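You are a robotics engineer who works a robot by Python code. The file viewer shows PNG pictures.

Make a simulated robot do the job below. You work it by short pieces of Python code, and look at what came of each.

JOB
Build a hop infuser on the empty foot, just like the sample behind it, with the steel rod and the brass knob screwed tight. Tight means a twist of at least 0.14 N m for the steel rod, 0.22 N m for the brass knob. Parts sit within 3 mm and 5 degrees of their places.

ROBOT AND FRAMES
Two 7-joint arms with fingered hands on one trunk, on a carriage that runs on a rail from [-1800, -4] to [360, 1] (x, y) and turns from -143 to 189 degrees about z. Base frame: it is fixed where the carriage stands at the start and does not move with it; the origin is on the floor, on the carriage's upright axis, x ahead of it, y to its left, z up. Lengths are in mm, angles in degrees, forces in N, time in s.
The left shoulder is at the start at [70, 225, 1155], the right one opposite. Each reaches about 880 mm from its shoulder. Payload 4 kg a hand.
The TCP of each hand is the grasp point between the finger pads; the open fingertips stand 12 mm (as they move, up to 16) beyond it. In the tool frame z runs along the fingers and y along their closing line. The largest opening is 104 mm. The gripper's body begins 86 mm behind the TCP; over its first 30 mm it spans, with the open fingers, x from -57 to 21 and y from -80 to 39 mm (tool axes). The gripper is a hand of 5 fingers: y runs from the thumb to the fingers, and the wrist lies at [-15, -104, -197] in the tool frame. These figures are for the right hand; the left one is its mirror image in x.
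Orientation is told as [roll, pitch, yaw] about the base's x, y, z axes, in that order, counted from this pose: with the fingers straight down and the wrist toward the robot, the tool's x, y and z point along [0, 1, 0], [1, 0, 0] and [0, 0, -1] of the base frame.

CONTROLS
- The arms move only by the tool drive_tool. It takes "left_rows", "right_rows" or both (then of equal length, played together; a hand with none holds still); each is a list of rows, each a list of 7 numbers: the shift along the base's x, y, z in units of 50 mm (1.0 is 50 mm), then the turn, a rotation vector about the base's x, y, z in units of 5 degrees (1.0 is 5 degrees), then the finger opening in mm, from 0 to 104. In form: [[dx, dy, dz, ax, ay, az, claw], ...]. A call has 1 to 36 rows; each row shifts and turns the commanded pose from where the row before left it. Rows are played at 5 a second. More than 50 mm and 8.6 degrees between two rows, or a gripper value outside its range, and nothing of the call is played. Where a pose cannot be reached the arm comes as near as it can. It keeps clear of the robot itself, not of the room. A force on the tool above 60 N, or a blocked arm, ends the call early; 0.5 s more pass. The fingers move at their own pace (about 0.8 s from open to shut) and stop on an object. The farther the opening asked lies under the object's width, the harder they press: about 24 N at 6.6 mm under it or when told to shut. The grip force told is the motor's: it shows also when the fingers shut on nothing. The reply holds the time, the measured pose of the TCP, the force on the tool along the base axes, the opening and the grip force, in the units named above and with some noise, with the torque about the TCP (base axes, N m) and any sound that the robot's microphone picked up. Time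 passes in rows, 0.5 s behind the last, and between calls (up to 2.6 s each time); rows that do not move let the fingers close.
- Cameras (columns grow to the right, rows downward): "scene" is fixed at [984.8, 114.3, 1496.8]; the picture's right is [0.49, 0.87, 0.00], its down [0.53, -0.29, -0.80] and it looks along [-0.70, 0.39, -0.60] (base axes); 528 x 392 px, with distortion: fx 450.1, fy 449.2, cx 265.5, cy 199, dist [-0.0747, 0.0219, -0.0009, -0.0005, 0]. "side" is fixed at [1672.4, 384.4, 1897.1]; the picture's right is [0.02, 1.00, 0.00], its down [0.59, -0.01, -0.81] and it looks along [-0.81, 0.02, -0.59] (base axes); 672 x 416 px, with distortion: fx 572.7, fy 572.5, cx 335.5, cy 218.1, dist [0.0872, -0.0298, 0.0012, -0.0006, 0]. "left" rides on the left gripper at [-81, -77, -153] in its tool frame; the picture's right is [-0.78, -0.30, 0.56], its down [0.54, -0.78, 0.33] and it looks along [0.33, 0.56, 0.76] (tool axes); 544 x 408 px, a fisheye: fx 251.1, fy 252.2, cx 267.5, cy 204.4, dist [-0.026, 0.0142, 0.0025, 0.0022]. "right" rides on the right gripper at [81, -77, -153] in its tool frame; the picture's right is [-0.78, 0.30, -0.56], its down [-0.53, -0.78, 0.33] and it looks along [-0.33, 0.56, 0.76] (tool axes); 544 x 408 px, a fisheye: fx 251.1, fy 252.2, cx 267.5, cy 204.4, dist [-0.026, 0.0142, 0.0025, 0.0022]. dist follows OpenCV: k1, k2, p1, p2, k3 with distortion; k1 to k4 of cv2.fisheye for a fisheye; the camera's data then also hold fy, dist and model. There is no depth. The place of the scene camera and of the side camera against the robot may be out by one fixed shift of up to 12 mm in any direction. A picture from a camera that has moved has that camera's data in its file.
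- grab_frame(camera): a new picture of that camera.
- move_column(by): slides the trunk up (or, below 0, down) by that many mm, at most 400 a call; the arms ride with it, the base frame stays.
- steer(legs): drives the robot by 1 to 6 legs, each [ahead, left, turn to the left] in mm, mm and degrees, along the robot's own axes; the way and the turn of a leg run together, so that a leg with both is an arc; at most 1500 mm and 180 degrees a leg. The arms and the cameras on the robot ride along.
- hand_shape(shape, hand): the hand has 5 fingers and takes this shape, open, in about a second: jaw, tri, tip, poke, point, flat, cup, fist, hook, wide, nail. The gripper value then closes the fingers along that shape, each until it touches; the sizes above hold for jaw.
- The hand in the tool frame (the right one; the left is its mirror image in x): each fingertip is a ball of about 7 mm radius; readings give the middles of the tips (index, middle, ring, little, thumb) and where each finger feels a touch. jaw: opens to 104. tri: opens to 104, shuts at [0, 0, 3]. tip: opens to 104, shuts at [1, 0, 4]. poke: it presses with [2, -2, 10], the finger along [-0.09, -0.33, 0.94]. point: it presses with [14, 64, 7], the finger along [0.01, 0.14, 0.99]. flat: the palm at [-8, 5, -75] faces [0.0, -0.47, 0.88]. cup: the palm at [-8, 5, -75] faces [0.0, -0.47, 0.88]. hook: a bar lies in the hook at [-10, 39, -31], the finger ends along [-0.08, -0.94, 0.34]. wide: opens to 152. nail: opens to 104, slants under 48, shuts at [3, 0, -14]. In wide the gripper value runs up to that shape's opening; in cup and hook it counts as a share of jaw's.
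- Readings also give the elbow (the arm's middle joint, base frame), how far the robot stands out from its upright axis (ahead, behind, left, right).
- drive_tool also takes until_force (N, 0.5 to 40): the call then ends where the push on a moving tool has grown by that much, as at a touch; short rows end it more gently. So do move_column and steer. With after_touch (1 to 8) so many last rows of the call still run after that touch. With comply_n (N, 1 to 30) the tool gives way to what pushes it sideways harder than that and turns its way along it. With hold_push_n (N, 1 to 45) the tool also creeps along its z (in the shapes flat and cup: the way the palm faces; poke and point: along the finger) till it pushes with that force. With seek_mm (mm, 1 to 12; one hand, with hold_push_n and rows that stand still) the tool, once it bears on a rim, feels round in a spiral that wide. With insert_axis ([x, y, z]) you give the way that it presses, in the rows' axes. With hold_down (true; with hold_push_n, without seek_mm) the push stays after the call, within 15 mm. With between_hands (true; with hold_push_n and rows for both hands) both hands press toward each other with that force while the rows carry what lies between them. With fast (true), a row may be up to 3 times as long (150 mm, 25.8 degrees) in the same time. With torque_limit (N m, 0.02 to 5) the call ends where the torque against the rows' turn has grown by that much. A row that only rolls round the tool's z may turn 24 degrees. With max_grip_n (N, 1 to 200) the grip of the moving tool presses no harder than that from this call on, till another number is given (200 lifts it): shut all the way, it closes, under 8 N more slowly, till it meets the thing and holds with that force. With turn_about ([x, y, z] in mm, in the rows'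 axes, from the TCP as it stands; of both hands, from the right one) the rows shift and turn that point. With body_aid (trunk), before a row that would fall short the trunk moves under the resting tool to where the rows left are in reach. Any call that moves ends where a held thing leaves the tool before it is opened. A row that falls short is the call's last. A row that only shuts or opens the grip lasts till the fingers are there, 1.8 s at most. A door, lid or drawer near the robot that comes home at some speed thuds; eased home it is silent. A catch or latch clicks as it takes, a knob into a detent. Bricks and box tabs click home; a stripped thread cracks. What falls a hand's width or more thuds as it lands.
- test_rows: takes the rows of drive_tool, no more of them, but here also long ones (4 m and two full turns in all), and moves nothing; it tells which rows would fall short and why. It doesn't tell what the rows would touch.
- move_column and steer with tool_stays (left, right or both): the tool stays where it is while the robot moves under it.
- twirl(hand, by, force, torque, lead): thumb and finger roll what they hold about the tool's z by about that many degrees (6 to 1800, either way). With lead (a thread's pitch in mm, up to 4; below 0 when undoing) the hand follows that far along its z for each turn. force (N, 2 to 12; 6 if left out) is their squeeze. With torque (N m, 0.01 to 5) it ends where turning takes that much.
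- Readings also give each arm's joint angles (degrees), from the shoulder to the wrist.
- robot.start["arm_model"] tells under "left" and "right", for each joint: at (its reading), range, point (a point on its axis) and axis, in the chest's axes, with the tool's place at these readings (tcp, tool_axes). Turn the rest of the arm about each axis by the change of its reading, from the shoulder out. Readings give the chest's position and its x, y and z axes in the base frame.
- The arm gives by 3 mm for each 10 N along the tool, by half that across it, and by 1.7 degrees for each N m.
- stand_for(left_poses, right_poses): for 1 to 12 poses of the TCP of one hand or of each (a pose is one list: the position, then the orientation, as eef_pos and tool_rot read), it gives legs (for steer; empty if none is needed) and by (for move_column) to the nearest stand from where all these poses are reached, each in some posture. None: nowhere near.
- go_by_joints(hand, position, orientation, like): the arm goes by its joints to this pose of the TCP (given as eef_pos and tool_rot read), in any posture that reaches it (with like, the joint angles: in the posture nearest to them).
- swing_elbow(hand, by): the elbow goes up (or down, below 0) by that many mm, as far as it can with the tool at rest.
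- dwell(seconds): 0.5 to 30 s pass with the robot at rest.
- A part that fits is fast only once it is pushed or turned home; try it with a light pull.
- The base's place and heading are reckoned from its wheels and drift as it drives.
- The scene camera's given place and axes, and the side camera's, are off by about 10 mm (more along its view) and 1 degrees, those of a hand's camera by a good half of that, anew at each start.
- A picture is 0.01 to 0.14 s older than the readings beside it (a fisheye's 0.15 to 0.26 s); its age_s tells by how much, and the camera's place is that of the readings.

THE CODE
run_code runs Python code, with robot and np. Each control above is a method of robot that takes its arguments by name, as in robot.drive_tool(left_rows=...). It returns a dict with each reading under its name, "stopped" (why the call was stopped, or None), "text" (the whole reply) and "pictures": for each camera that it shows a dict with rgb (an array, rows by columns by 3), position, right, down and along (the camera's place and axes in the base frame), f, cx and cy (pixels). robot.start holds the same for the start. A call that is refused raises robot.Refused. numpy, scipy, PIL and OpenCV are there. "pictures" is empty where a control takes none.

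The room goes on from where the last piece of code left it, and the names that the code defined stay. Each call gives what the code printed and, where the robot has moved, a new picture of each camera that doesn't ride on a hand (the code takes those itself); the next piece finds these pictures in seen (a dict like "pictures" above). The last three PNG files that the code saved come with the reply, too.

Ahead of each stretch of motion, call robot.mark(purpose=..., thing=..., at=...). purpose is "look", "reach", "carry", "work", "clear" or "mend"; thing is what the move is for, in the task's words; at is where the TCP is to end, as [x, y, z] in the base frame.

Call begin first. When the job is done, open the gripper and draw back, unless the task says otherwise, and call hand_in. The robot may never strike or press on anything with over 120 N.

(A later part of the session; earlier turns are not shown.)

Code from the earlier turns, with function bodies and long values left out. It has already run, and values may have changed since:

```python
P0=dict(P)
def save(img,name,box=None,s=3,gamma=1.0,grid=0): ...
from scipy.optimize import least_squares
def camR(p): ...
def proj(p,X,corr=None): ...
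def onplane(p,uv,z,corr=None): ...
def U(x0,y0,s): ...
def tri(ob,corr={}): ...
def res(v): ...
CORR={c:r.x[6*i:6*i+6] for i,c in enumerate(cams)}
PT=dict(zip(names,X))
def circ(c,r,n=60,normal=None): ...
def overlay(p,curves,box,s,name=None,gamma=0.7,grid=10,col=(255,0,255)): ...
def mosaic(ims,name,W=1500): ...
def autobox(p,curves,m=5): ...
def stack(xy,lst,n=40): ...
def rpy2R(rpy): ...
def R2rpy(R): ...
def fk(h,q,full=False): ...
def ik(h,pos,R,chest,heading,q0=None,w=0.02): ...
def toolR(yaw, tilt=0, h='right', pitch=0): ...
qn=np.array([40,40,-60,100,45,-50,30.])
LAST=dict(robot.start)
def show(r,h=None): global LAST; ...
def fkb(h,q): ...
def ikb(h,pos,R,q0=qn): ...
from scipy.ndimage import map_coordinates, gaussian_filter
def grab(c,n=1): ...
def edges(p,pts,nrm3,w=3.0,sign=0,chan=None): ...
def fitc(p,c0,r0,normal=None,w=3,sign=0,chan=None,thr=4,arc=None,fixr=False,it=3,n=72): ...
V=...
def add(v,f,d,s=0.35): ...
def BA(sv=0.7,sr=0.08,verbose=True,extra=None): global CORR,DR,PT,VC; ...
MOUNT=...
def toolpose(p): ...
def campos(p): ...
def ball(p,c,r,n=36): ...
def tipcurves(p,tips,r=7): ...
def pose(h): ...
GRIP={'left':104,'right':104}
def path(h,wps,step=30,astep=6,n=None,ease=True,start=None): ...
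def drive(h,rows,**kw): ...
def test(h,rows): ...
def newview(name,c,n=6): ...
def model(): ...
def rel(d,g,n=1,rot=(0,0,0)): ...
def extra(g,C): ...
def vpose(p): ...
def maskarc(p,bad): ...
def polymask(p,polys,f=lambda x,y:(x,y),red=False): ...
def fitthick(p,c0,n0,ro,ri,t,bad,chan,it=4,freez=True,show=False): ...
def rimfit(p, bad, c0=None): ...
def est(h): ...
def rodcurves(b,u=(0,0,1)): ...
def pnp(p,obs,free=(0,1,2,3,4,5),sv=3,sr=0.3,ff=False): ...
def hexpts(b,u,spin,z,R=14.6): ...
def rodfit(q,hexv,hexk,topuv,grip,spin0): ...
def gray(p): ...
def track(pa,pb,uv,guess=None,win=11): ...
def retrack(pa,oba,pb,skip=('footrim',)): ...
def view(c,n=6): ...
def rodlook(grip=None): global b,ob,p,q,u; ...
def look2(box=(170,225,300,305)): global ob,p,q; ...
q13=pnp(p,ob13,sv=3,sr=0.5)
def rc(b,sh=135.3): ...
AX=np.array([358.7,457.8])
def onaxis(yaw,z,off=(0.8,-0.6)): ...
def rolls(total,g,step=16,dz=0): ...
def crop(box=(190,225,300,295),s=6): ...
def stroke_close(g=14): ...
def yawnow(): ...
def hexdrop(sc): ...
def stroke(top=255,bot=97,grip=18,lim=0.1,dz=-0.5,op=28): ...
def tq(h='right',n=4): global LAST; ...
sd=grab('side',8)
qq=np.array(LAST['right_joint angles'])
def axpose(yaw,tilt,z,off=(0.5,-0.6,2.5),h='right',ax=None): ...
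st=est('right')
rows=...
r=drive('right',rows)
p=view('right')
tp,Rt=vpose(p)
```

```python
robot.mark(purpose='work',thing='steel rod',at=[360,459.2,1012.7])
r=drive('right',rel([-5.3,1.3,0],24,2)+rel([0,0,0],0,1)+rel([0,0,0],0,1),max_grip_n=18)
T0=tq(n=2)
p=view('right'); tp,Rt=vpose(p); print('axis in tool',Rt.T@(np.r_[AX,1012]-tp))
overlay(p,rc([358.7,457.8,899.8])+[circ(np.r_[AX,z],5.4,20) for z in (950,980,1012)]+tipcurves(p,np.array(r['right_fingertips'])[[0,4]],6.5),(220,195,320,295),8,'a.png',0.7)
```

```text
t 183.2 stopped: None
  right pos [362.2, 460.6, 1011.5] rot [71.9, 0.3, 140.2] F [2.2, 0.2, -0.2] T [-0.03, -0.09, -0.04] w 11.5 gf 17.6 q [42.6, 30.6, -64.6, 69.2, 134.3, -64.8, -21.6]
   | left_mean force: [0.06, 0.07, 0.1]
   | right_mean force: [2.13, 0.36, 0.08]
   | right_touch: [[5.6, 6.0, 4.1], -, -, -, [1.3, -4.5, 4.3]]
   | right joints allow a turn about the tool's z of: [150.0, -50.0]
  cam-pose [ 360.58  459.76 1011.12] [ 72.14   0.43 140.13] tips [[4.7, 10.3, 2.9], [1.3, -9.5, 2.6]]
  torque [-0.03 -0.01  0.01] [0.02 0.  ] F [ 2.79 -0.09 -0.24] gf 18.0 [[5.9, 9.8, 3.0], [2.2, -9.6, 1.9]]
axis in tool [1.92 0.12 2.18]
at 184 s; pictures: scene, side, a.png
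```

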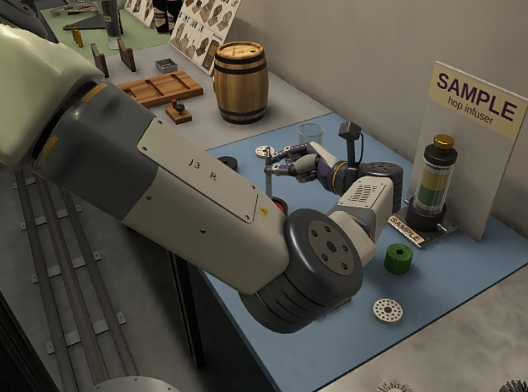

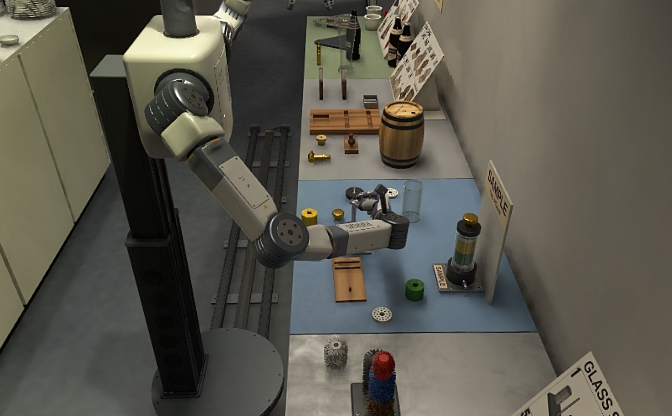

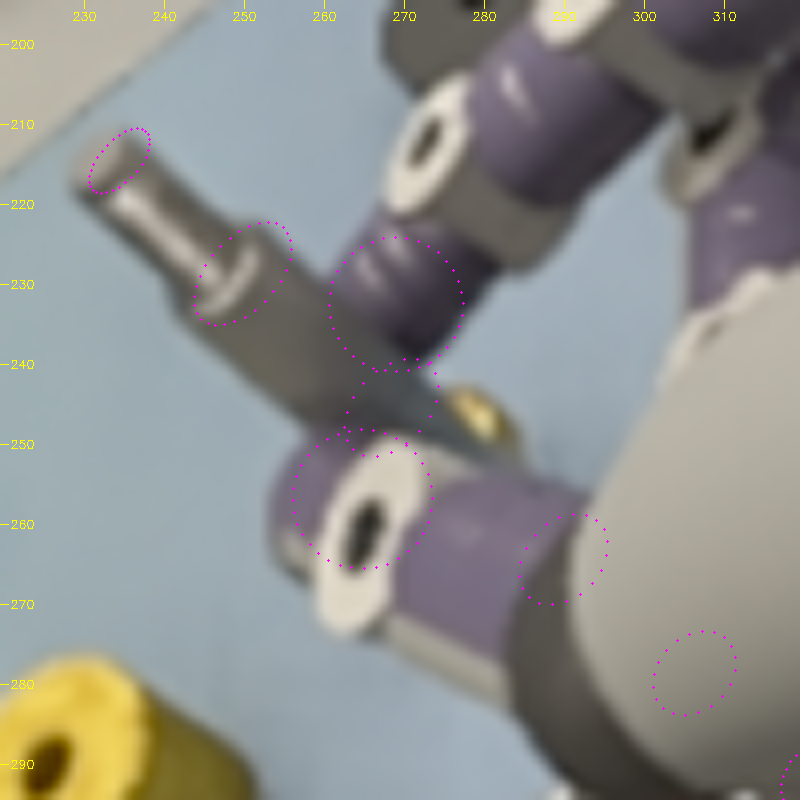

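```python
ta=[float(x) for x in Rt@np.array([2,0.5,3.5])]
robot.mark(purpose='work',thing='steel rod',at=[361,458.5,1012])
r=drive('right',rel([0,0,0],0,12,rot=(0,0,-30)),torque_limit=0.19,turn_about=ta)
T1=tq(n=2)
sd=grab('side',8)
mosaic([crop((220,195,320,295)),overlay(sd,rc([358.7,457.8,899.8]),(341,218,365,238),20,None,0.6)],'a.png')
```

```text
t 188.2 stopped: None
  right pos [364.2, 457.9, 1012.7] rot [71.9, 0.3, 110.4] F [6.4, -2.7, 0.3] T [-0.01, -0.04, 0.1] w 11.3 gf 18.0 q [28.6, 43.5, -61.3, 94.9, 132.7, -25.9, -13.3]
   | right_touch: [[4.0, 6.1, 3.8], -, -, -, [2.2, -4.9, 4.2]]
   | right joints allow a turn about the tool's z of: [200.0, -120.0]
  cam-pose [ 361.97  459.92 1013.16] [ 72.02   0.28 110.47] tips [[4.1, 10.1, 3.6], [1.1, -10.1, 2.1]]
  torque [-0.02 -0.04  0.11] [0.08 0.15] F [ 6.49 -0.97  0.22] gf 17.4 [[4.1, 10.1, 3.6], [2.2, -10.5, 2.0]]
at 189 s; pictures: scene, side, a.png
```

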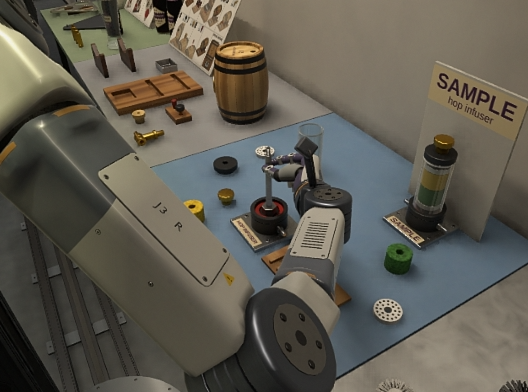

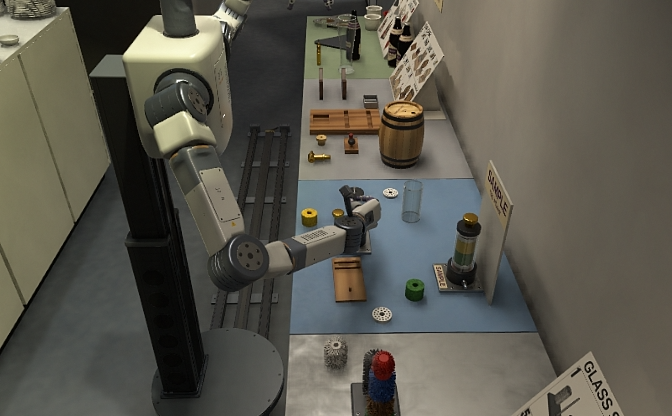

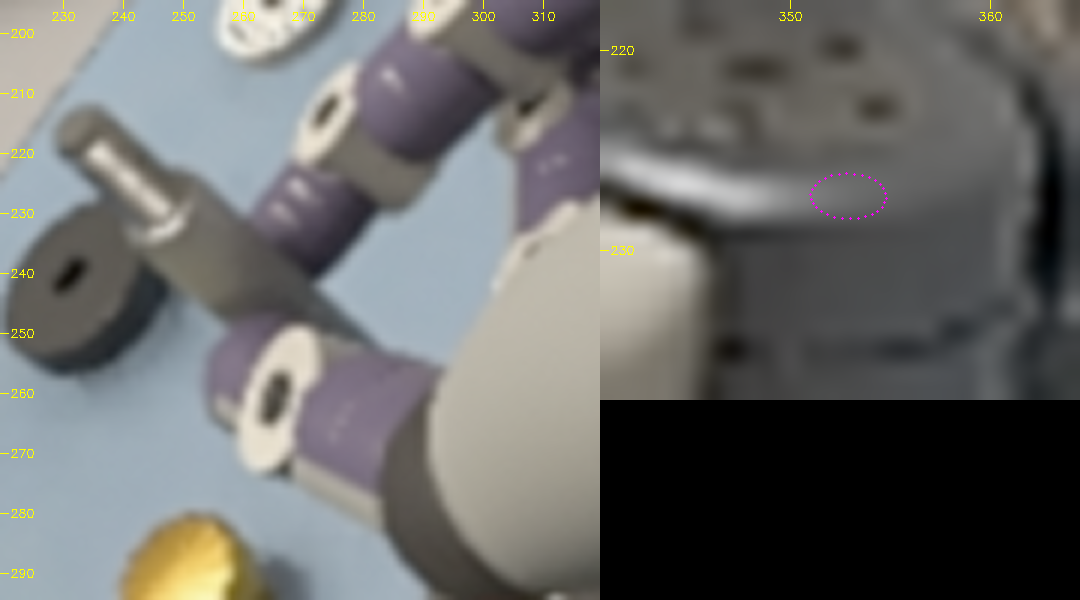

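```python
def fakeview(h,tp,rpy):
    Rt=rpy2R(rpy); R=Rt@MOUNT[h][1]; p=dict(P0[h]); p['position']=np.array(tp)+Rt@MOUNT[h][0]; p['right'],p['down'],p['along']=R.T; p['corr']=CORR[h]; return p
fv=fakeview('right',[349.6,456.55,1025.74],[0.19,0.07,141.23])
W=onplane(fv,[U(190,225,6)(*v) for v in [(163,207),(103,258),(122,335),(192,365)]],914.6)
print('edge dirs before',[round(np.degrees(np.arctan2(*(W[i+1]-W[i])[1::-1]))%60,1) for i in range(3)])
def hexspin(p,z=914.6,R=14.8,w=1.5):
    best=[]
    for s in np.arange(0,60,1.):
        Vt=hexpts(np.r_[AX,0],np.array([0,0,1.]),s,z,R); t=np.linspace(.1,.9,8)[:,None]
        pts=np.vstack([Vt[i]*(1-t)+Vt[(i+1)%6]*t for i in range(6)]); nr=np.vstack([np.tile((Vt[i]+Vt[(i+1)%6])/2-np.r_[AX,z],(8,1)) for i in range(6)]); nr/=np.linalg.norm(nr,axis=1)[:,None]
        f=lambda X:np.stack([map_coordinates(p['f32'][...,k],proj(p,X)[:,::-1].T,order=3) for k in range(3)],1)
        best.append(np.abs(f(pts-nr*w)-f(pts+nr*w))[:,1:].mean())
    return int(np.argmax(best)),max(best)
sc=grab('scene',12); s_,v_=hexspin(sc); print('spin now',s_,v_)
overlay(sc,[hexpts(np.r_[AX,0],np.array([0,0,1.]),s_,914.6,14.8)],(250,192,290,220),24,'a.png',0.6,col=(0,255,255))
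scA=sc
```

```text
edge dirs before [np.float64(56.6), np.float64(0.2), np.float64(55.4)]
spin now 59 54.350677
at 189 s; pictures: a.png
```

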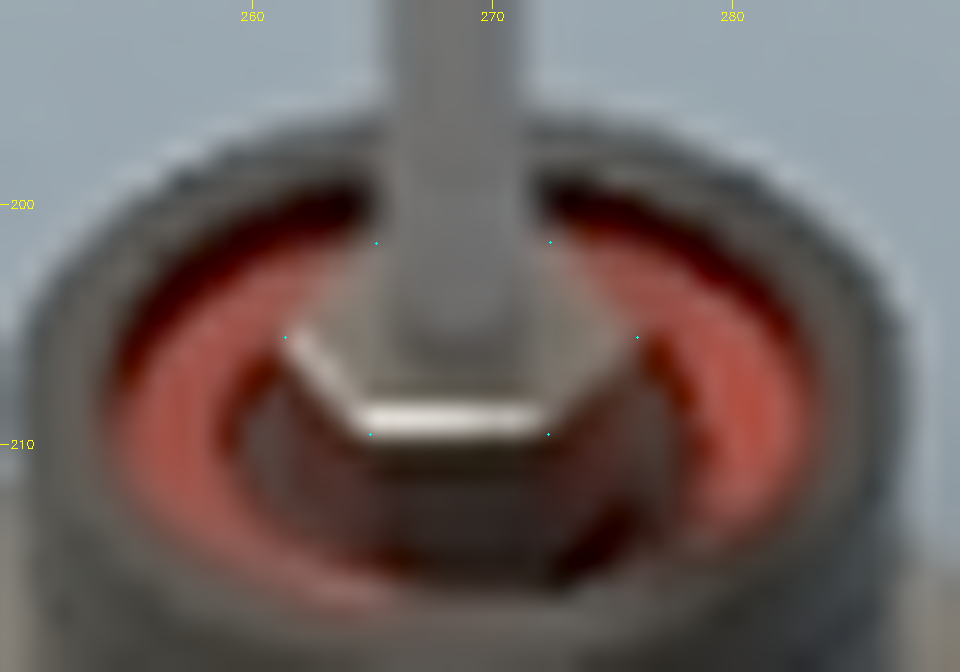

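```python
ql=np.array(LAST['left_joint angles'])
for y,t in ((75,65),(65,65),(50,65)):
    q_,e,mg,el=ikb('left',*axpose(y,t,965,(-0.5,-0.6,2),'left'),qn); print(y,t,np.round(q_),round(e,1),round(mg),np.round(el))
pl,Rl=axpose(72,62,966,(-0.5,-0.6,2),'left')
pre=pl-Rl[:,2]*40
print(pl,pre,Rl)
stl=est('left'); GRIP['left']=97
rowsL=path('left',[([40,400,1230],toolR(82,20,'left'),70),([235,462,1050],toolR(74,50,'left'),48),(pre,Rl,40)],step=40,astep=6,start=stl)
test('left',rowsL)
```

```text
75 65 [  9.  26. -36.  94.  85. -34.   9.] 0.0 49 [ -22.  138. 1071.]
65 65 [ 13.  22. -33.  88.  91. -48.  -1.] 0.0 45 [  -3.  160. 1069.]
50 65 [ 23.  20. -36.  76. 100. -63. -12.] 0.0 43 [  11.  213. 1083.]
[356.98 458.99 966.5 ] [323.39 469.9  985.28] [[-0.45  0.31  0.84]
 [ 0.15  0.95 -0.27]
 [-0.88  0.   -0.47]]
20 rows: every row is in reach
left fingertips at the last pose, as now bent (base frame): [[346.0, 523.0, 988.0], [339.0, 526.0, 973.0], [329.0, 531.0, 960.0], [305.0, 535.0, 955.0], [306.0, 413.0, 983.0]]
at 189 s; pictures: scene, side
```

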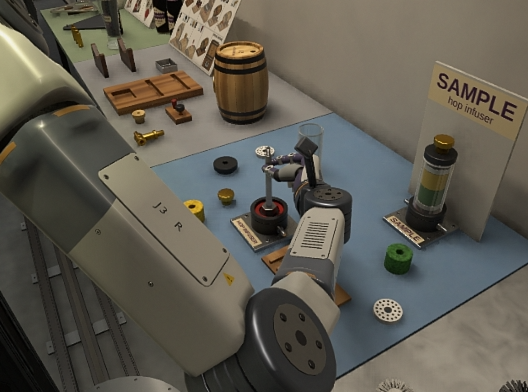

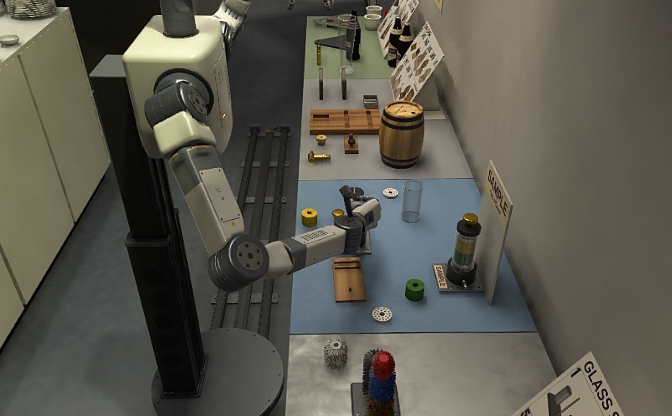

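```python
def both(L,Rr,**kw):
    r=robot.drive_tool(left_rows=L,right_rows=Rr,**kw); GRIP['left']=L[-1][6]; GRIP['right']=Rr[-1][6]; show(r)
    for h in ('left','right'):
        p,R=pose(h); print('  cam-pose',h,p,R2rpy(R),'tips',np.array(r[h+'_fingertips'])[[0,4]].tolist())
    return r
robot.mark(purpose='reach',thing='steel rod',at=[float(x) for x in pre])
show(robot.hand_shape(shape='tip',hand='left'),'left')
rowsL=rowsL+rel([0,0,0],40,1)
n=len(rowsL)
rowsR=rel([0,0,0],0,n-9)+rel([0,0,0],26,2)+rel([-1.3,0.8,0],26,6,rot=(0,0,22))+rel([0,0,0],26,1)
r=both(rowsL,rowsR)
pL=view('left'); pR=view('right')
rodc=rc([358.7,457.8,899.8])+[circ(np.r_[AX,z],5.4,20) for z in (950,980,1012)]
i1=overlay(pL,rodc+model()['foot'][:2]+model()['pts']+tipcurves(pL,np.array(r['left_fingertips'])[[0,4]],6.5),(190,120,400,360),5,'a.png',0.7)
i2=overlay(pR,rodc+tipcurves(pR,np.array(r['right_fingertips'])[[0,4]],6.5),(220,195,320,295),8,'b.png',0.7)
for h,p in (('left',pL),('right',pR)):
    tp,Rt=vpose(p); print(h,'axis in tool',Rt.T@(np.r_[AX,tp[2]]-tp))
```

```text
t 190.1 stopped: None
  left pos [-127.2, 333.7, 1390.7] rot [0.1, 0.0, 89.9] F [-0.5, -0.3, 0.6] T [0.02, -0.01, -0.02] w 103.4 gf 0.1 q [-8.7, 77.6, 66.5, 118.8, 92.0, -111.7, 18.7]
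   | right_touch: [[4.3, 5.7, 4.6], -, -, -, [2.6, -4.6, 3.9]]
t 194.7 stopped: None
  left pos [324.6, 472.2, 984.6] rot [-62.3, -0.1, 71.7] F [-0.5, 0.4, 0.0] T [0.0, -0.02, 0.01] w 38.7 gf 0.0 q [12.7, 30.1, -34.3, 95.7, 87.7, -40.4, 9.4]
  right pos [359.6, 459.5, 1011.2] rot [72.2, 0.5, 132.1] F [-0.1, -0.1, 0.1] T [0.0, 0.01, -0.04] w 24.9 gf 0.0 q [38.3, 34.5, -62.4, 77.1, 133.5, -55.1, -18.3]
   | left joints allow a turn about the tool's z of: [150.0, -180.0]
   | right joints allow a turn about the tool's z of: [160.0, -70.0]
  cam-pose left [324.74 471.76 984.58] [-62.28  -0.03  71.69] tips [[-0.2, 28.3, 4.5], [-0.1, -28.1, 3.7]]
  cam-pose right [ 358.43  458.36 1012.38] [ 72.3    0.47 132.19] tips [[0.1, 20.0, 3.7], [-0.1, -20.7, 3.1]]
left axis in tool [-17.04  -2.59  32.43]
right axis in tool [ 0.05 -0.6   0.17]
at 195 s; pictures: scene, side, a.png, b.png
```

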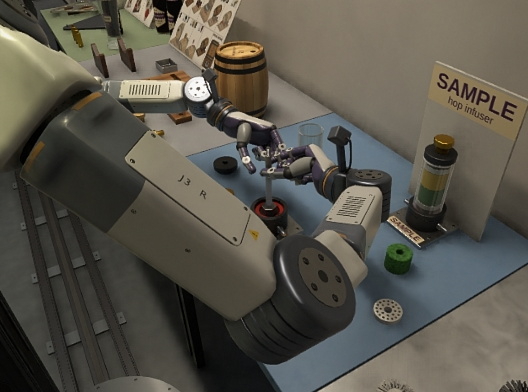

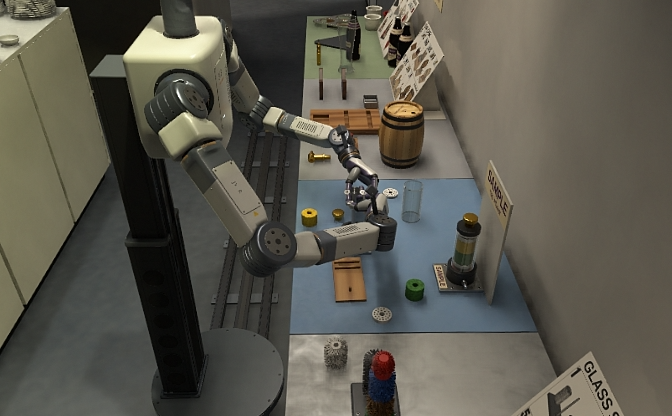

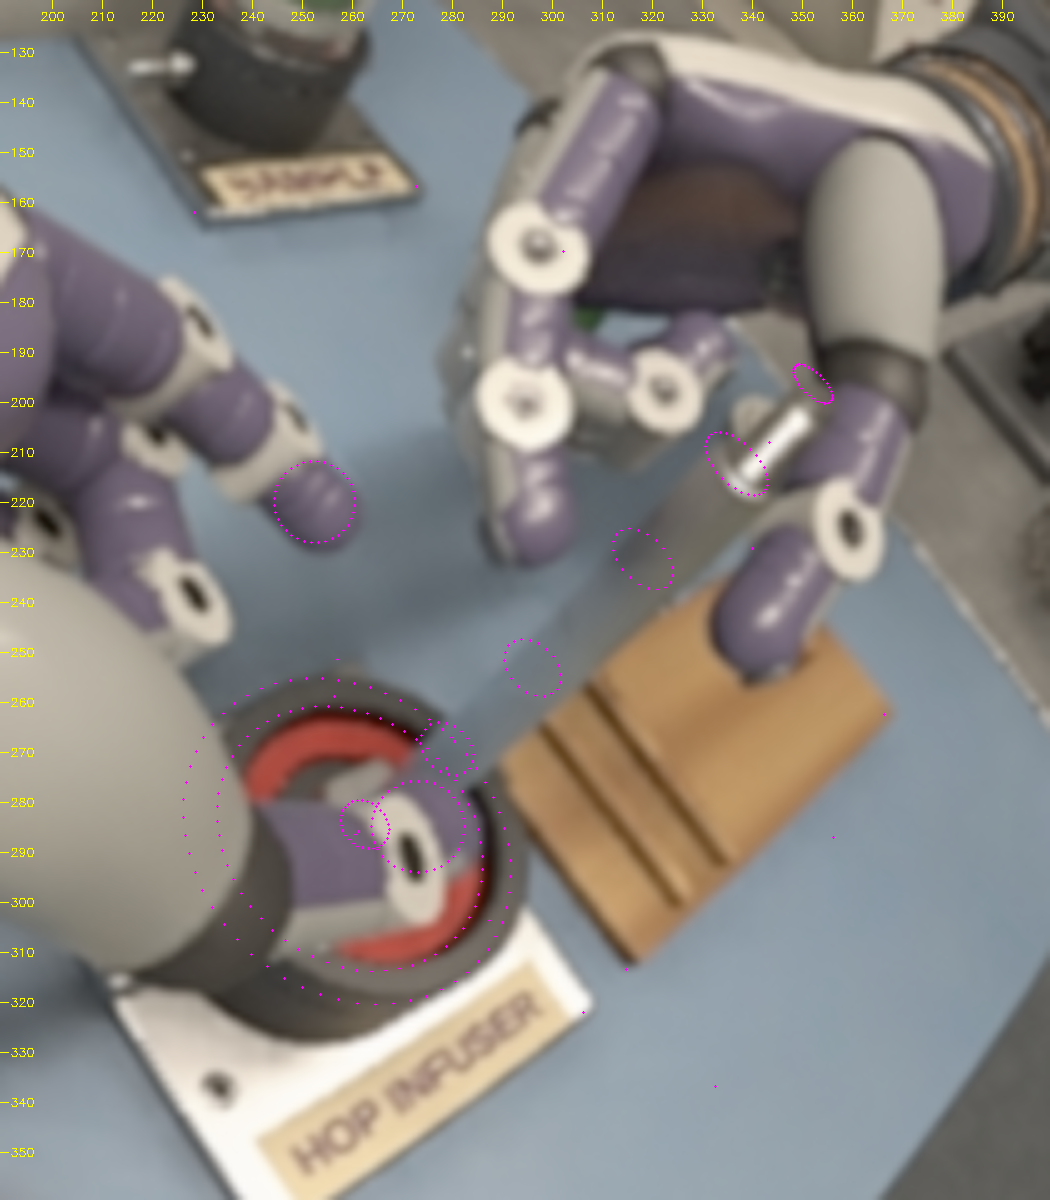

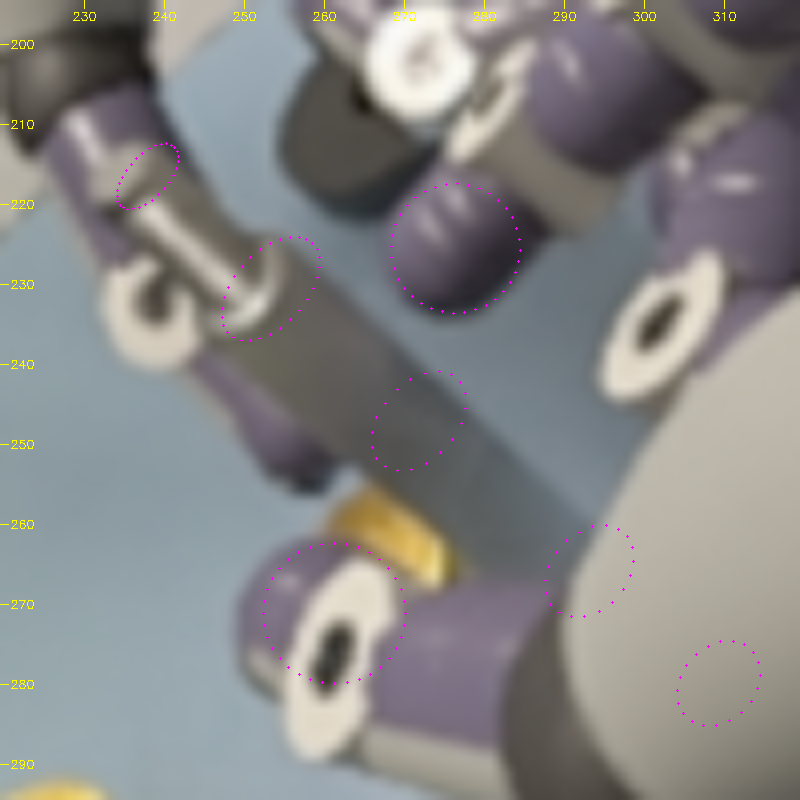

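```python
robot.mark(purpose='work',thing='steel rod',at=[float(x) for x in pl])
stl=est('left')
pl,Rl=axpose(72,62,966,(-0.5,-0.3,1.2),'left')
rowsL=path('left',[(pl,Rl,26)],step=12,start=stl)+rel([0,0,0],26,1)+rel([0,0,0],0,1)
rowsR=rel([0,0,0],26,len(rowsL)-1)+rel([0,0,0],0,1)
r=both(rowsL,rowsR,max_grip_n=23)
def tq2(n=3):
    global LAST
    out={}
    rs=[robot.dwell(seconds=0.5) for i in range(n)]; LAST=rs[-1]; tot=0
    for h in ('left','right'):
        T=np.mean([r[h+'_ft_torque'] for r in rs],0); F=np.mean([r[h+'_mean force'] for r in rs],0)
        tc=[t for t in LAST[h+'_touch'] if isinstance(t,(list,tuple))] if h+'_touch' in LAST else []
        Rt=rpy2R(LAST[h+'_tool_rot']); a=Rt@np.mean(tc,0)/1000 if tc else np.zeros(3)
        tz=T[2]-np.cross(a,F)[2]; tot+=tz
        print(' ',h,'T',T,'F',F,'about axis %.3f'%tz,'gf',LAST[h+'_finger_force'],tc)
    print('  total %.3f'%tot); return tot
print(type(r['right_touch']),r['right_touch'])
```

```text
t 197.7 stopped: None
  left pos [355.0, 457.5, 965.0] rot [-61.7, -0.2, 72.1] F [1.1, 1.5, 0.6] T [0.02, -0.01, 0.06] w 4.0 gf 23.0 q [11.2, 27.0, -37.2, 95.7, 81.9, -36.8, 11.4]
  right pos [359.1, 458.3, 1011.6] rot [72.2, 0.5, 132.1] F [-1.7, -2.3, -0.3] T [0.02, -0.02, -0.02] w 4.7 gf 23.0 q [38.2, 34.6, -62.4, 77.3, 133.5, -54.9, -18.2]
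   | left_mean force: [0.38, 0.61, 0.15]
   | left_touch: [[-1.3, 6.6, 4.7], -, -, -, [-0.4, -5.4, 2.4]]
   | right_mean force: [-0.34, -0.51, 0.2]
   | right_touch: [[0.9, 5.5, 3.0], -, -, -, [-0.2, -5.4, 2.9]]
   | left joints allow a turn about the tool's z of: [160.0, -170.0]
   | right joints allow a turn about the tool's z of: [160.0, -70.0]
  cam-pose left [356.19 456.96 966.01] [-61.71  -0.11  72.27] tips [[-0.8, 11.3, 4.2], [0.4, -9.2, 3.3]]
  cam-pose right [ 358.79  459.71 1011.36] [ 72.24   0.55 132.11] tips [[1.1, 9.6, 3.5], [-0.1, -10.8, 2.3]]
<class 'list'> [[0.9, 5.5, 3.0], None, None, None, [-0.2, -5.4, 2.9]]
at 198 s; pictures: scene, side
```

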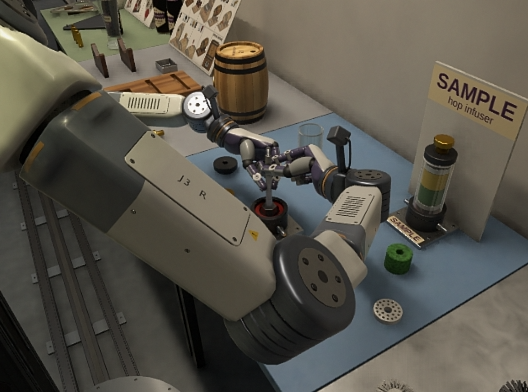

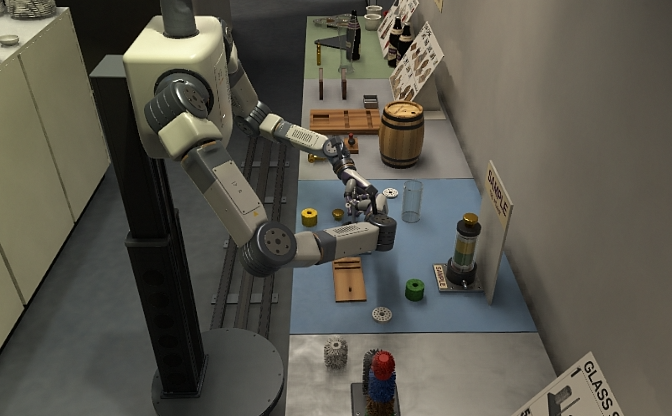

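```python
Rt=rpy2R(LAST['right_tool_rot']); ta=[float(x) for x in Rt@np.array([0.3,0,3.0])]
robot.mark(purpose='work',thing='steel rod',at=[359.5,458,1011.5])
rows=rel([0,0,0],0,12,rot=(0,0,-22))
r=both(rows,rows,torque_limit=0.115,turn_about=ta)
tq2(3)
sc=grab('scene',12); s_,v_=hexspin(sc); print('spin now',s_,v_)
overlay(sc,[hexpts(np.r_[AX,0],np.array([0,0,1.]),s_,914.6,14.8)],(250,192,290,220),24,'a.png',0.6,col=(0,255,255))
```

```text
t 201.6 stopped: None
  left pos [355.9, 457.8, 965.8] rot [-61.8, -0.3, 50.6] F [2.9, 4.6, -0.2] T [0.02, 0.03, 0.13] w 3.7 gf 22.8 q [23.2, 22.4, -38.9, 79.1, 98.4, -59.4, -9.9]
  right pos [359.8, 456.0, 1011.5] rot [72.1, 0.2, 110.7] F [-3.5, -4.4, -0.6] T [-0.04, -0.02, 0.11] w 5.1 gf 23.7 q [27.9, 42.9, -60.4, 94.9, 131.7, -26.3, -12.8]
   | left_touch: [[-1.1, 6.8, 4.1], -, -, -, [-1.5, -5.2, 3.3]]
   | right_touch: [[1.6, 6.4, 2.5], -, -, -, [-1.1, -4.7, 0.8]]
   | left joints allow a turn about the tool's z of: [70.0, -160.0]
   | right joints allow a turn about the tool's z of: [200.0, -120.0]
  cam-pose left [355.72 458.34 966.56] [-61.79  -0.34  50.58] tips [[-0.8, 11.3, 4.2], [-1.6, -9.5, 2.5]]
  cam-pose right [ 359.34  458.56 1012.41] [ 72.1    0.13 110.59] tips [[1.1, 9.6, 3.5], [-1.3, -9.7, 1.8]]
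  left T [0.01 0.   0.11] F [2.91 4.48 0.05] about axis 0.091 gf 22.8 [[-1.0, 7.0, 3.7], [-1.3, -4.9, 3.1]]
  right T [-0.01 -0.02  0.11] F [-3.42 -3.57  0.04] about axis 0.102 gf 22.8 [[1.0, 5.9, 3.4], [0.7, -4.6, 1.3]]
  total 0.192
spin now 59 33.723347
at 203 s; pictures: scene, side, a.png
```

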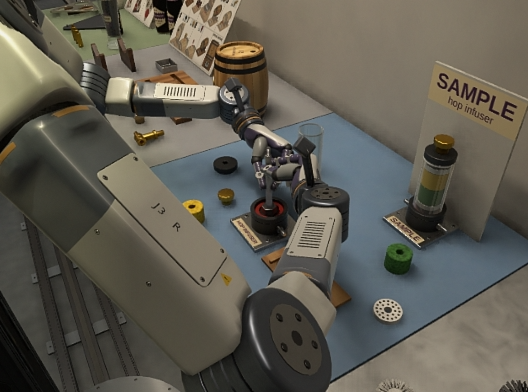

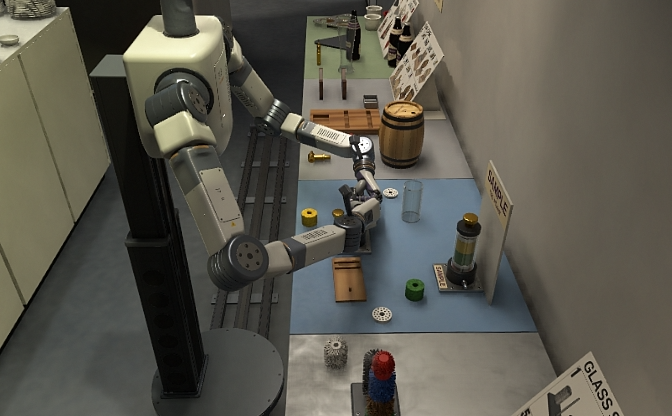

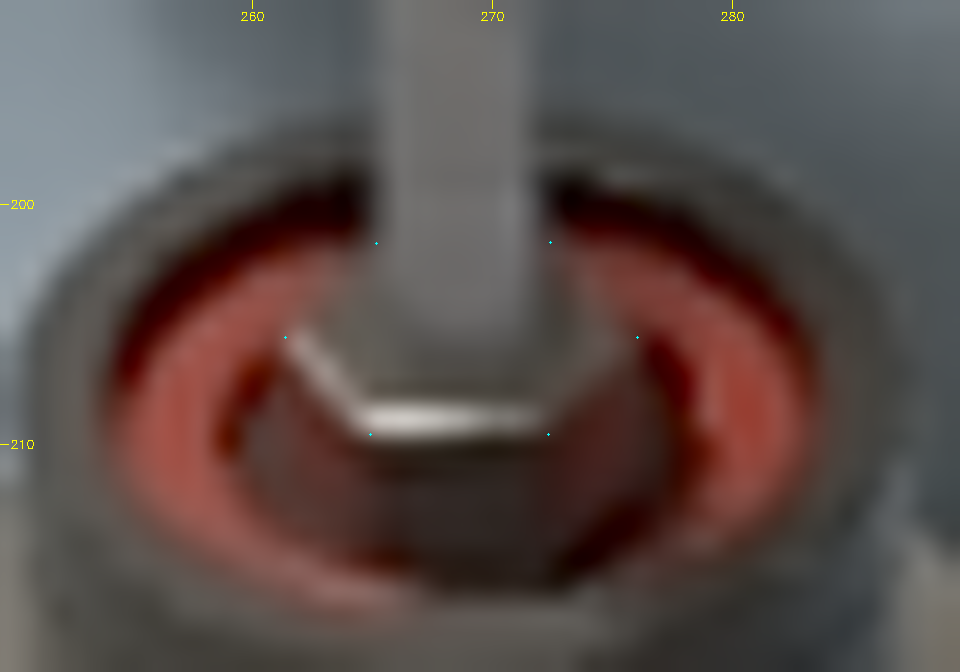

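```python
SA=PT['sknob'][:2].copy()
f=fitc(P0['scene'],[*SA,909.95],37,w=2,thr=1,n=120,fixr=True,arc=lambda pts,e:(pts[:,0]-SA[0])*0.6-(pts[:,1]-SA[1])*0.8>5); print(f['c'],SA)
def front(c,r,p,n=25):
    d=campos(p)[:2]-np.array(c[:2]); a0=np.arctan2(d[1],d[0]); a=a0+np.linspace(-1.3,1.3,n); return np.c_[c[0]+r*np.cos(a),c[1]+r*np.sin(a),np.full(n,c[2])]
def samp(p): return [front([*SA,z],23.3,p) for z in (914.6,923.4,960.2,997,1005.8)]+[front([*SA,z],29,p) for z in (1020.5,1038)]+[front([*SA,909.95],37,p)]
ims=[overlay(p,samp(p),autobox(p,samp(p),8),s,None,0.6,col=(255,0,255)) for p,s in ((P0['scene'],11),(q13,9))]
mosaic(ims,'a.png',1700)
```

```text
[519.72 736.19 909.95] [517.23 738.57]
at 203 s; pictures: a.png
```

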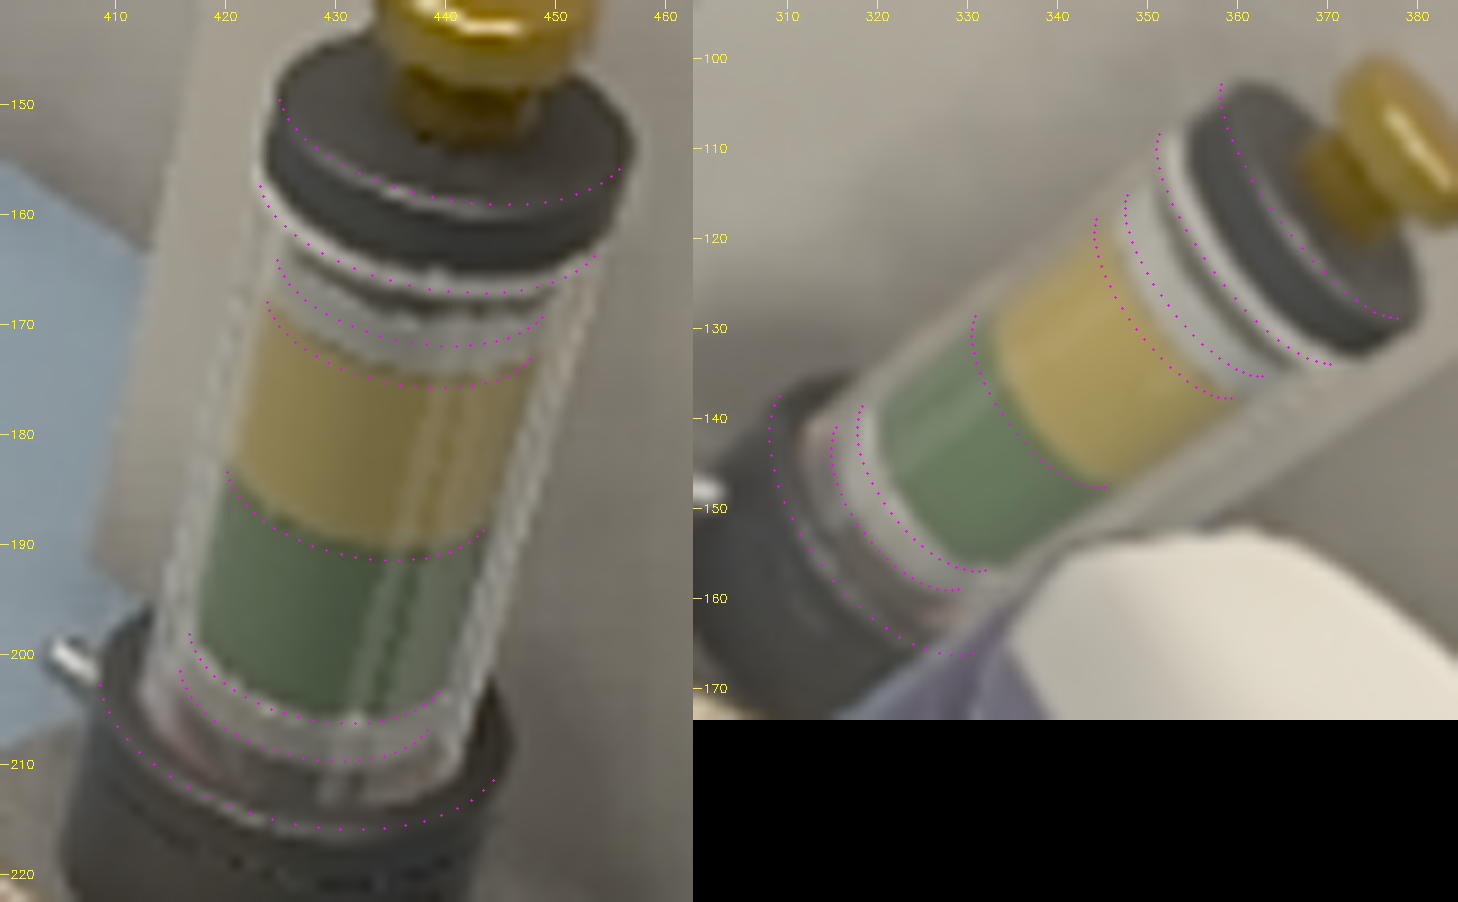

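```python
print('barrel front',onplane(P0['scene'],[241.5,124],859), onplane(P0['side'],[401,169],859))
def tri2(obs):
    f=lambda X: np.concatenate([proj(p,X)[0]-np.array(uv) for p,uv in obs]); r=least_squares(f,[200,600,950]); return r.x,r.fun
print('barrel top',tri2([(V['scene'],(240,51)),(V['side'],(403,110)),(V['R1'],(67,123))]))
TILT=37
def gpose(c,yaw,h,tilt=TILT,off=(0,-0.3,3.3)):
    R=toolR(yaw,tilt,h); return np.array(c,float)-R@np.array(off),R
for h,c,ys in (('left',[106.4,591.8,868],(85,95,105)),('right',[580.5,607.2,885],(95,105,115)),('right',[655.7,516.9,868],(95,105)),('left',[257.6,330.4,885],(55,70)),('left',[*AX,1075],(55,65)),('left',[*AX,923],(55,65))):
    for y in ys:
        q_,e,mg,el=ikb(h,*gpose(c,y,h),qn); print(h,c,y,np.round(q_),round(e,1),round(mg),np.round(el))
stl=est('left'); str_=est('right'); GRIP.update(left=34,right=34)
pl,Rl=gpose([106.4,591.8,900],95,'left'); pr,Rr=gpose([580.5,607.2,935],102,'right')
N=17
rowsL=path('left',[(stl[0]-stl[1][:,2]*42,None,40),([215,500,985],toolR(75,50,'left'),56),([125,565,940],toolR(90,40,'left'),62),(pl,Rl,62)],start=stl,n=N)
rowsR=path('right',[(str_[0]-str_[1][:,2]*42,None,40),([500,530,1015],toolR(106,55),56),([570,592,970],toolR(103,40),62),(pr,Rr,62)],start=str_,n=N)
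print(np.abs(np.array(rowsL)).max(0),np.abs(np.array(rowsR)).max(0))
print(robot.test_rows(left_rows=rowsL,right_rows=rowsR)['text'])
```

```text
barrel front [-66.75 613.69 859.  ] [-52.28 646.   859.  ]
barrel top (array([-118.42,  647.29, 1051.88]), array([ 0.21, -0.11,  0.27, -0.05, -0.27,  0.23]))
left [106.4, 591.8, 868] 85 [ 19.  29. -19.  66.  77. -46. -11.] 0.0 52 [ -43.  189. 1097.]
left [106.4, 591.8, 868] 95 [ 16.  34. -26.  73.  70. -34.   9.] 0.0 57 [ -65.  171. 1104.]
left [106.4, 591.8, 868] 105 [ 18.  40. -39.  79.  48. -23.  47.] 0.0 63 [ -93.  171. 1125.]
right [580.5, 607.2, 885] 95 [ 22.  29. -20.  64.  77. -47. -10.] 0.0 52 [ 726.  202. 1105.]
right [580.5, 607.2, 885] 105 [ 28.  27. -19.  55.  83. -56. -24.] 0.0 50 [ 717.  231. 1115.]
right [580.5, 607.2, 885] 115 [ 36.  26. -22.  43.  87. -64. -37.] 0.0 41 [ 706.  266. 1134.]
right [655.7, 516.9, 868] 95 [  5.  34.  -4.  74.  82. -53. -19.] 0.0 57 [ 753.  116. 1094.]
right [655.7, 516.9, 868] 105 [ 12.  35.  -8.  66.  88. -60. -30.] 0.0 55 [ 757.  146. 1104.]
left [257.6, 330.4, 885] 55 [  7.  49. -52. 108.  74. -31.   1.] 0.0 36 [-131.  116. 1145.]
left [257.6, 330.4, 885] 70 [  5.  52. -57. 113.  38. -21.  45.] 0.0 31 [-143.  103. 1157.]
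left [np.float64(358.7), np.float64(457.8), 1075] 55 [ 45.  38. -61. 110.  70. -50.  35.] 0.0 34 [ -78.  278. 1185.]
left [np.float64(358.7), np.float64(457.8), 1075] 65 [ 42.  39. -61. 116.  55. -50.  52.] 0.0 28 [ -83.  266. 1179.]
left [np.float64(358.7), np.float64(457.8), 923] 55 [ 28.  29. -55.  92.  69. -43.  11.] 0.0 52 [ -36.  224. 1111.]
left [np.float64(358.7), np.float64(457.8), 923] 65 [ 24.  31. -56.  97.  54. -38.  30.] 0.0 47 [ -44.  208. 1107.]
[ 0.41  0.3   0.28  0.18  0.4   0.86 62.  ] [ 0.37  0.26  0.26  0.19  0.58  0.16 62.  ]
every row is in reach
left fingertips at the last pose, as now bent (base frame): [[106.0, 602.0, 900.0], [63.0, 586.0, 944.0], [45.0, 583.0, 940.0], [32.0, 580.0, 937.0], [107.0, 583.0, 901.0]]
right fingertips at the last pose, as now bent (base frame): [[578.0, 616.0, 936.0], [625.0, 613.0, 981.0], [643.0, 616.0, 976.0], [655.0, 617.0, 973.0], [584.0, 598.0, 937.0]]
at 203 s; pictures: scene, side
```

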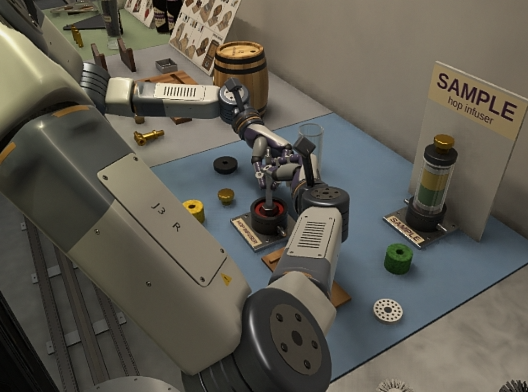

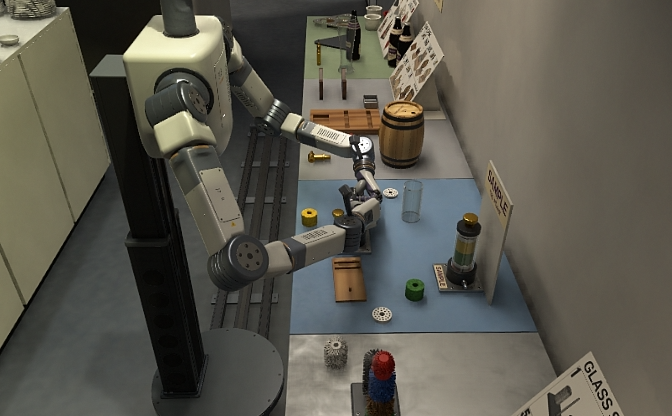

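```python
robot.mark(purpose='clear',thing='steel rod',at=[float(x) for x in stl[0]])
r=both(rel([0,0,0],34,1),rel([0,0,0],34,1))
stl=est('left'); str_=est('right')
pl,Rl=gpose([106.4,591.8,900],99,'left'); pr,Rr=gpose([580.5,607.2,935],102,'right')
N=15
rowsL=path('left',[(stl[0]-stl[1][:,2]*42,None,40),([215,500,985],toolR(75,50,'left'),56),([125,565,940],toolR(93,40,'left'),62),(pl,Rl,62)],start=stl,n=N)+rel([0,0,0],62,1)
rowsR=path('right',[(str_[0]-str_[1][:,2]*42,None,40),([500,530,1015],toolR(106,55),56),([570,592,970],toolR(103,40),62),(pr,Rr,62)],start=str_,n=N)+rel([0,0,0],62,1)
robot.mark(purpose='reach',thing='sieve disc',at=[float(x) for x in pl])
r=both(rowsL,rowsR)
pL=view('left'); pR=view('right')
sB=PT['sieveB']; gr=PT['green']
i1=overlay(pL,stack(sB,[(868.4,46.6),(868.4,13),(858.6,46.6)],60)+tipcurves(pL,np.array(r['left_fingertips'])[[0,4]],6.5),(220,185,345,320),6,None,0.8)
i2=overlay(pR,stack(gr,[(896.5,46.6),(896.5,13),(858.6,46.6)],60)+tipcurves(pR,np.array(r['right_fingertips'])[[0,4]],6.5),(210,185,335,320),6,None,0.7)
mosaic([i1,i2],'a.png',1600)
save(pL['f32'],'b.png',None,2,0.8)
```

```text
t 205.4 stopped: None
  left pos [355.9, 457.8, 965.7] rot [-61.8, -0.2, 50.3] F [0.5, 0.0, 0.5] T [-0.02, 0.03, -0.02] w 34.3 gf 0.1 q [23.3, 22.3, -38.9, 78.9, 98.4, -59.7, -10.0]
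  right pos [359.5, 456.0, 1011.0] rot [72.1, 0.2, 110.7] F [0.6, 0.5, -0.4] T [0.01, 0.01, 0.02] w 34.6 gf 0.0 q [27.8, 42.8, -60.4, 94.8, 131.6, -26.3, -12.9]
   | left_mean force: [0.17, 0.7, -0.09]
   | right_mean force: [-0.05, -0.36, -0.09]
   | left joints allow a turn about the tool's z of: [70.0, -160.0]
   | right joints allow a turn about the tool's z of: [200.0, -120.0]
  cam-pose left [355.97 457.57 965.27] [-61.76  -0.17  50.31] tips [[0.0, 24.1, 4.1], [0.0, -24.6, 3.1]]
  cam-pose right [ 359.    458.5  1011.97] [ 72.06   0.1  110.57] tips [[-0.4, 23.4, 4.0], [0.1, -25.9, 3.0]]
t 208.8 stopped: None
  left pos [105.2, 591.7, 903.3] rot [-37.0, 0.0, 99.1] F [0.9, 0.4, 0.1] T [0.02, 0.02, 0.0] w 62.5 gf 0.1 q [15.9, 38.5, -28.9, 81.9, 59.3, -32.8, 28.4]
  right pos [583.6, 607.7, 939.0] rot [37.3, -0.1, 102.0] F [-0.2, 0.9, 0.3] T [-0.02, -0.01, 0.04] w 62.0 gf 0.0 q [44.1, 47.7, -64.4, 67.9, 115.0, -34.3, -14.5]
   | left joints allow a turn about the tool's z of: [10.0, -150.0]
   | right joints allow a turn about the tool's z of: [10.0, -50.0]
  cam-pose left [103.64 592.93 902.79] [-37.02   0.06  99.25] tips [[-0.5, 37.4, 3.9], [0.9, -39.1, 2.6]]
  cam-pose right [583.49 609.23 940.49] [ 37.4   -0.1  101.91] tips [[-0.1, 39.2, 3.4], [0.1, -38.6, 2.5]]
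at 209 s; pictures: scene, side, a.png, b.png
```

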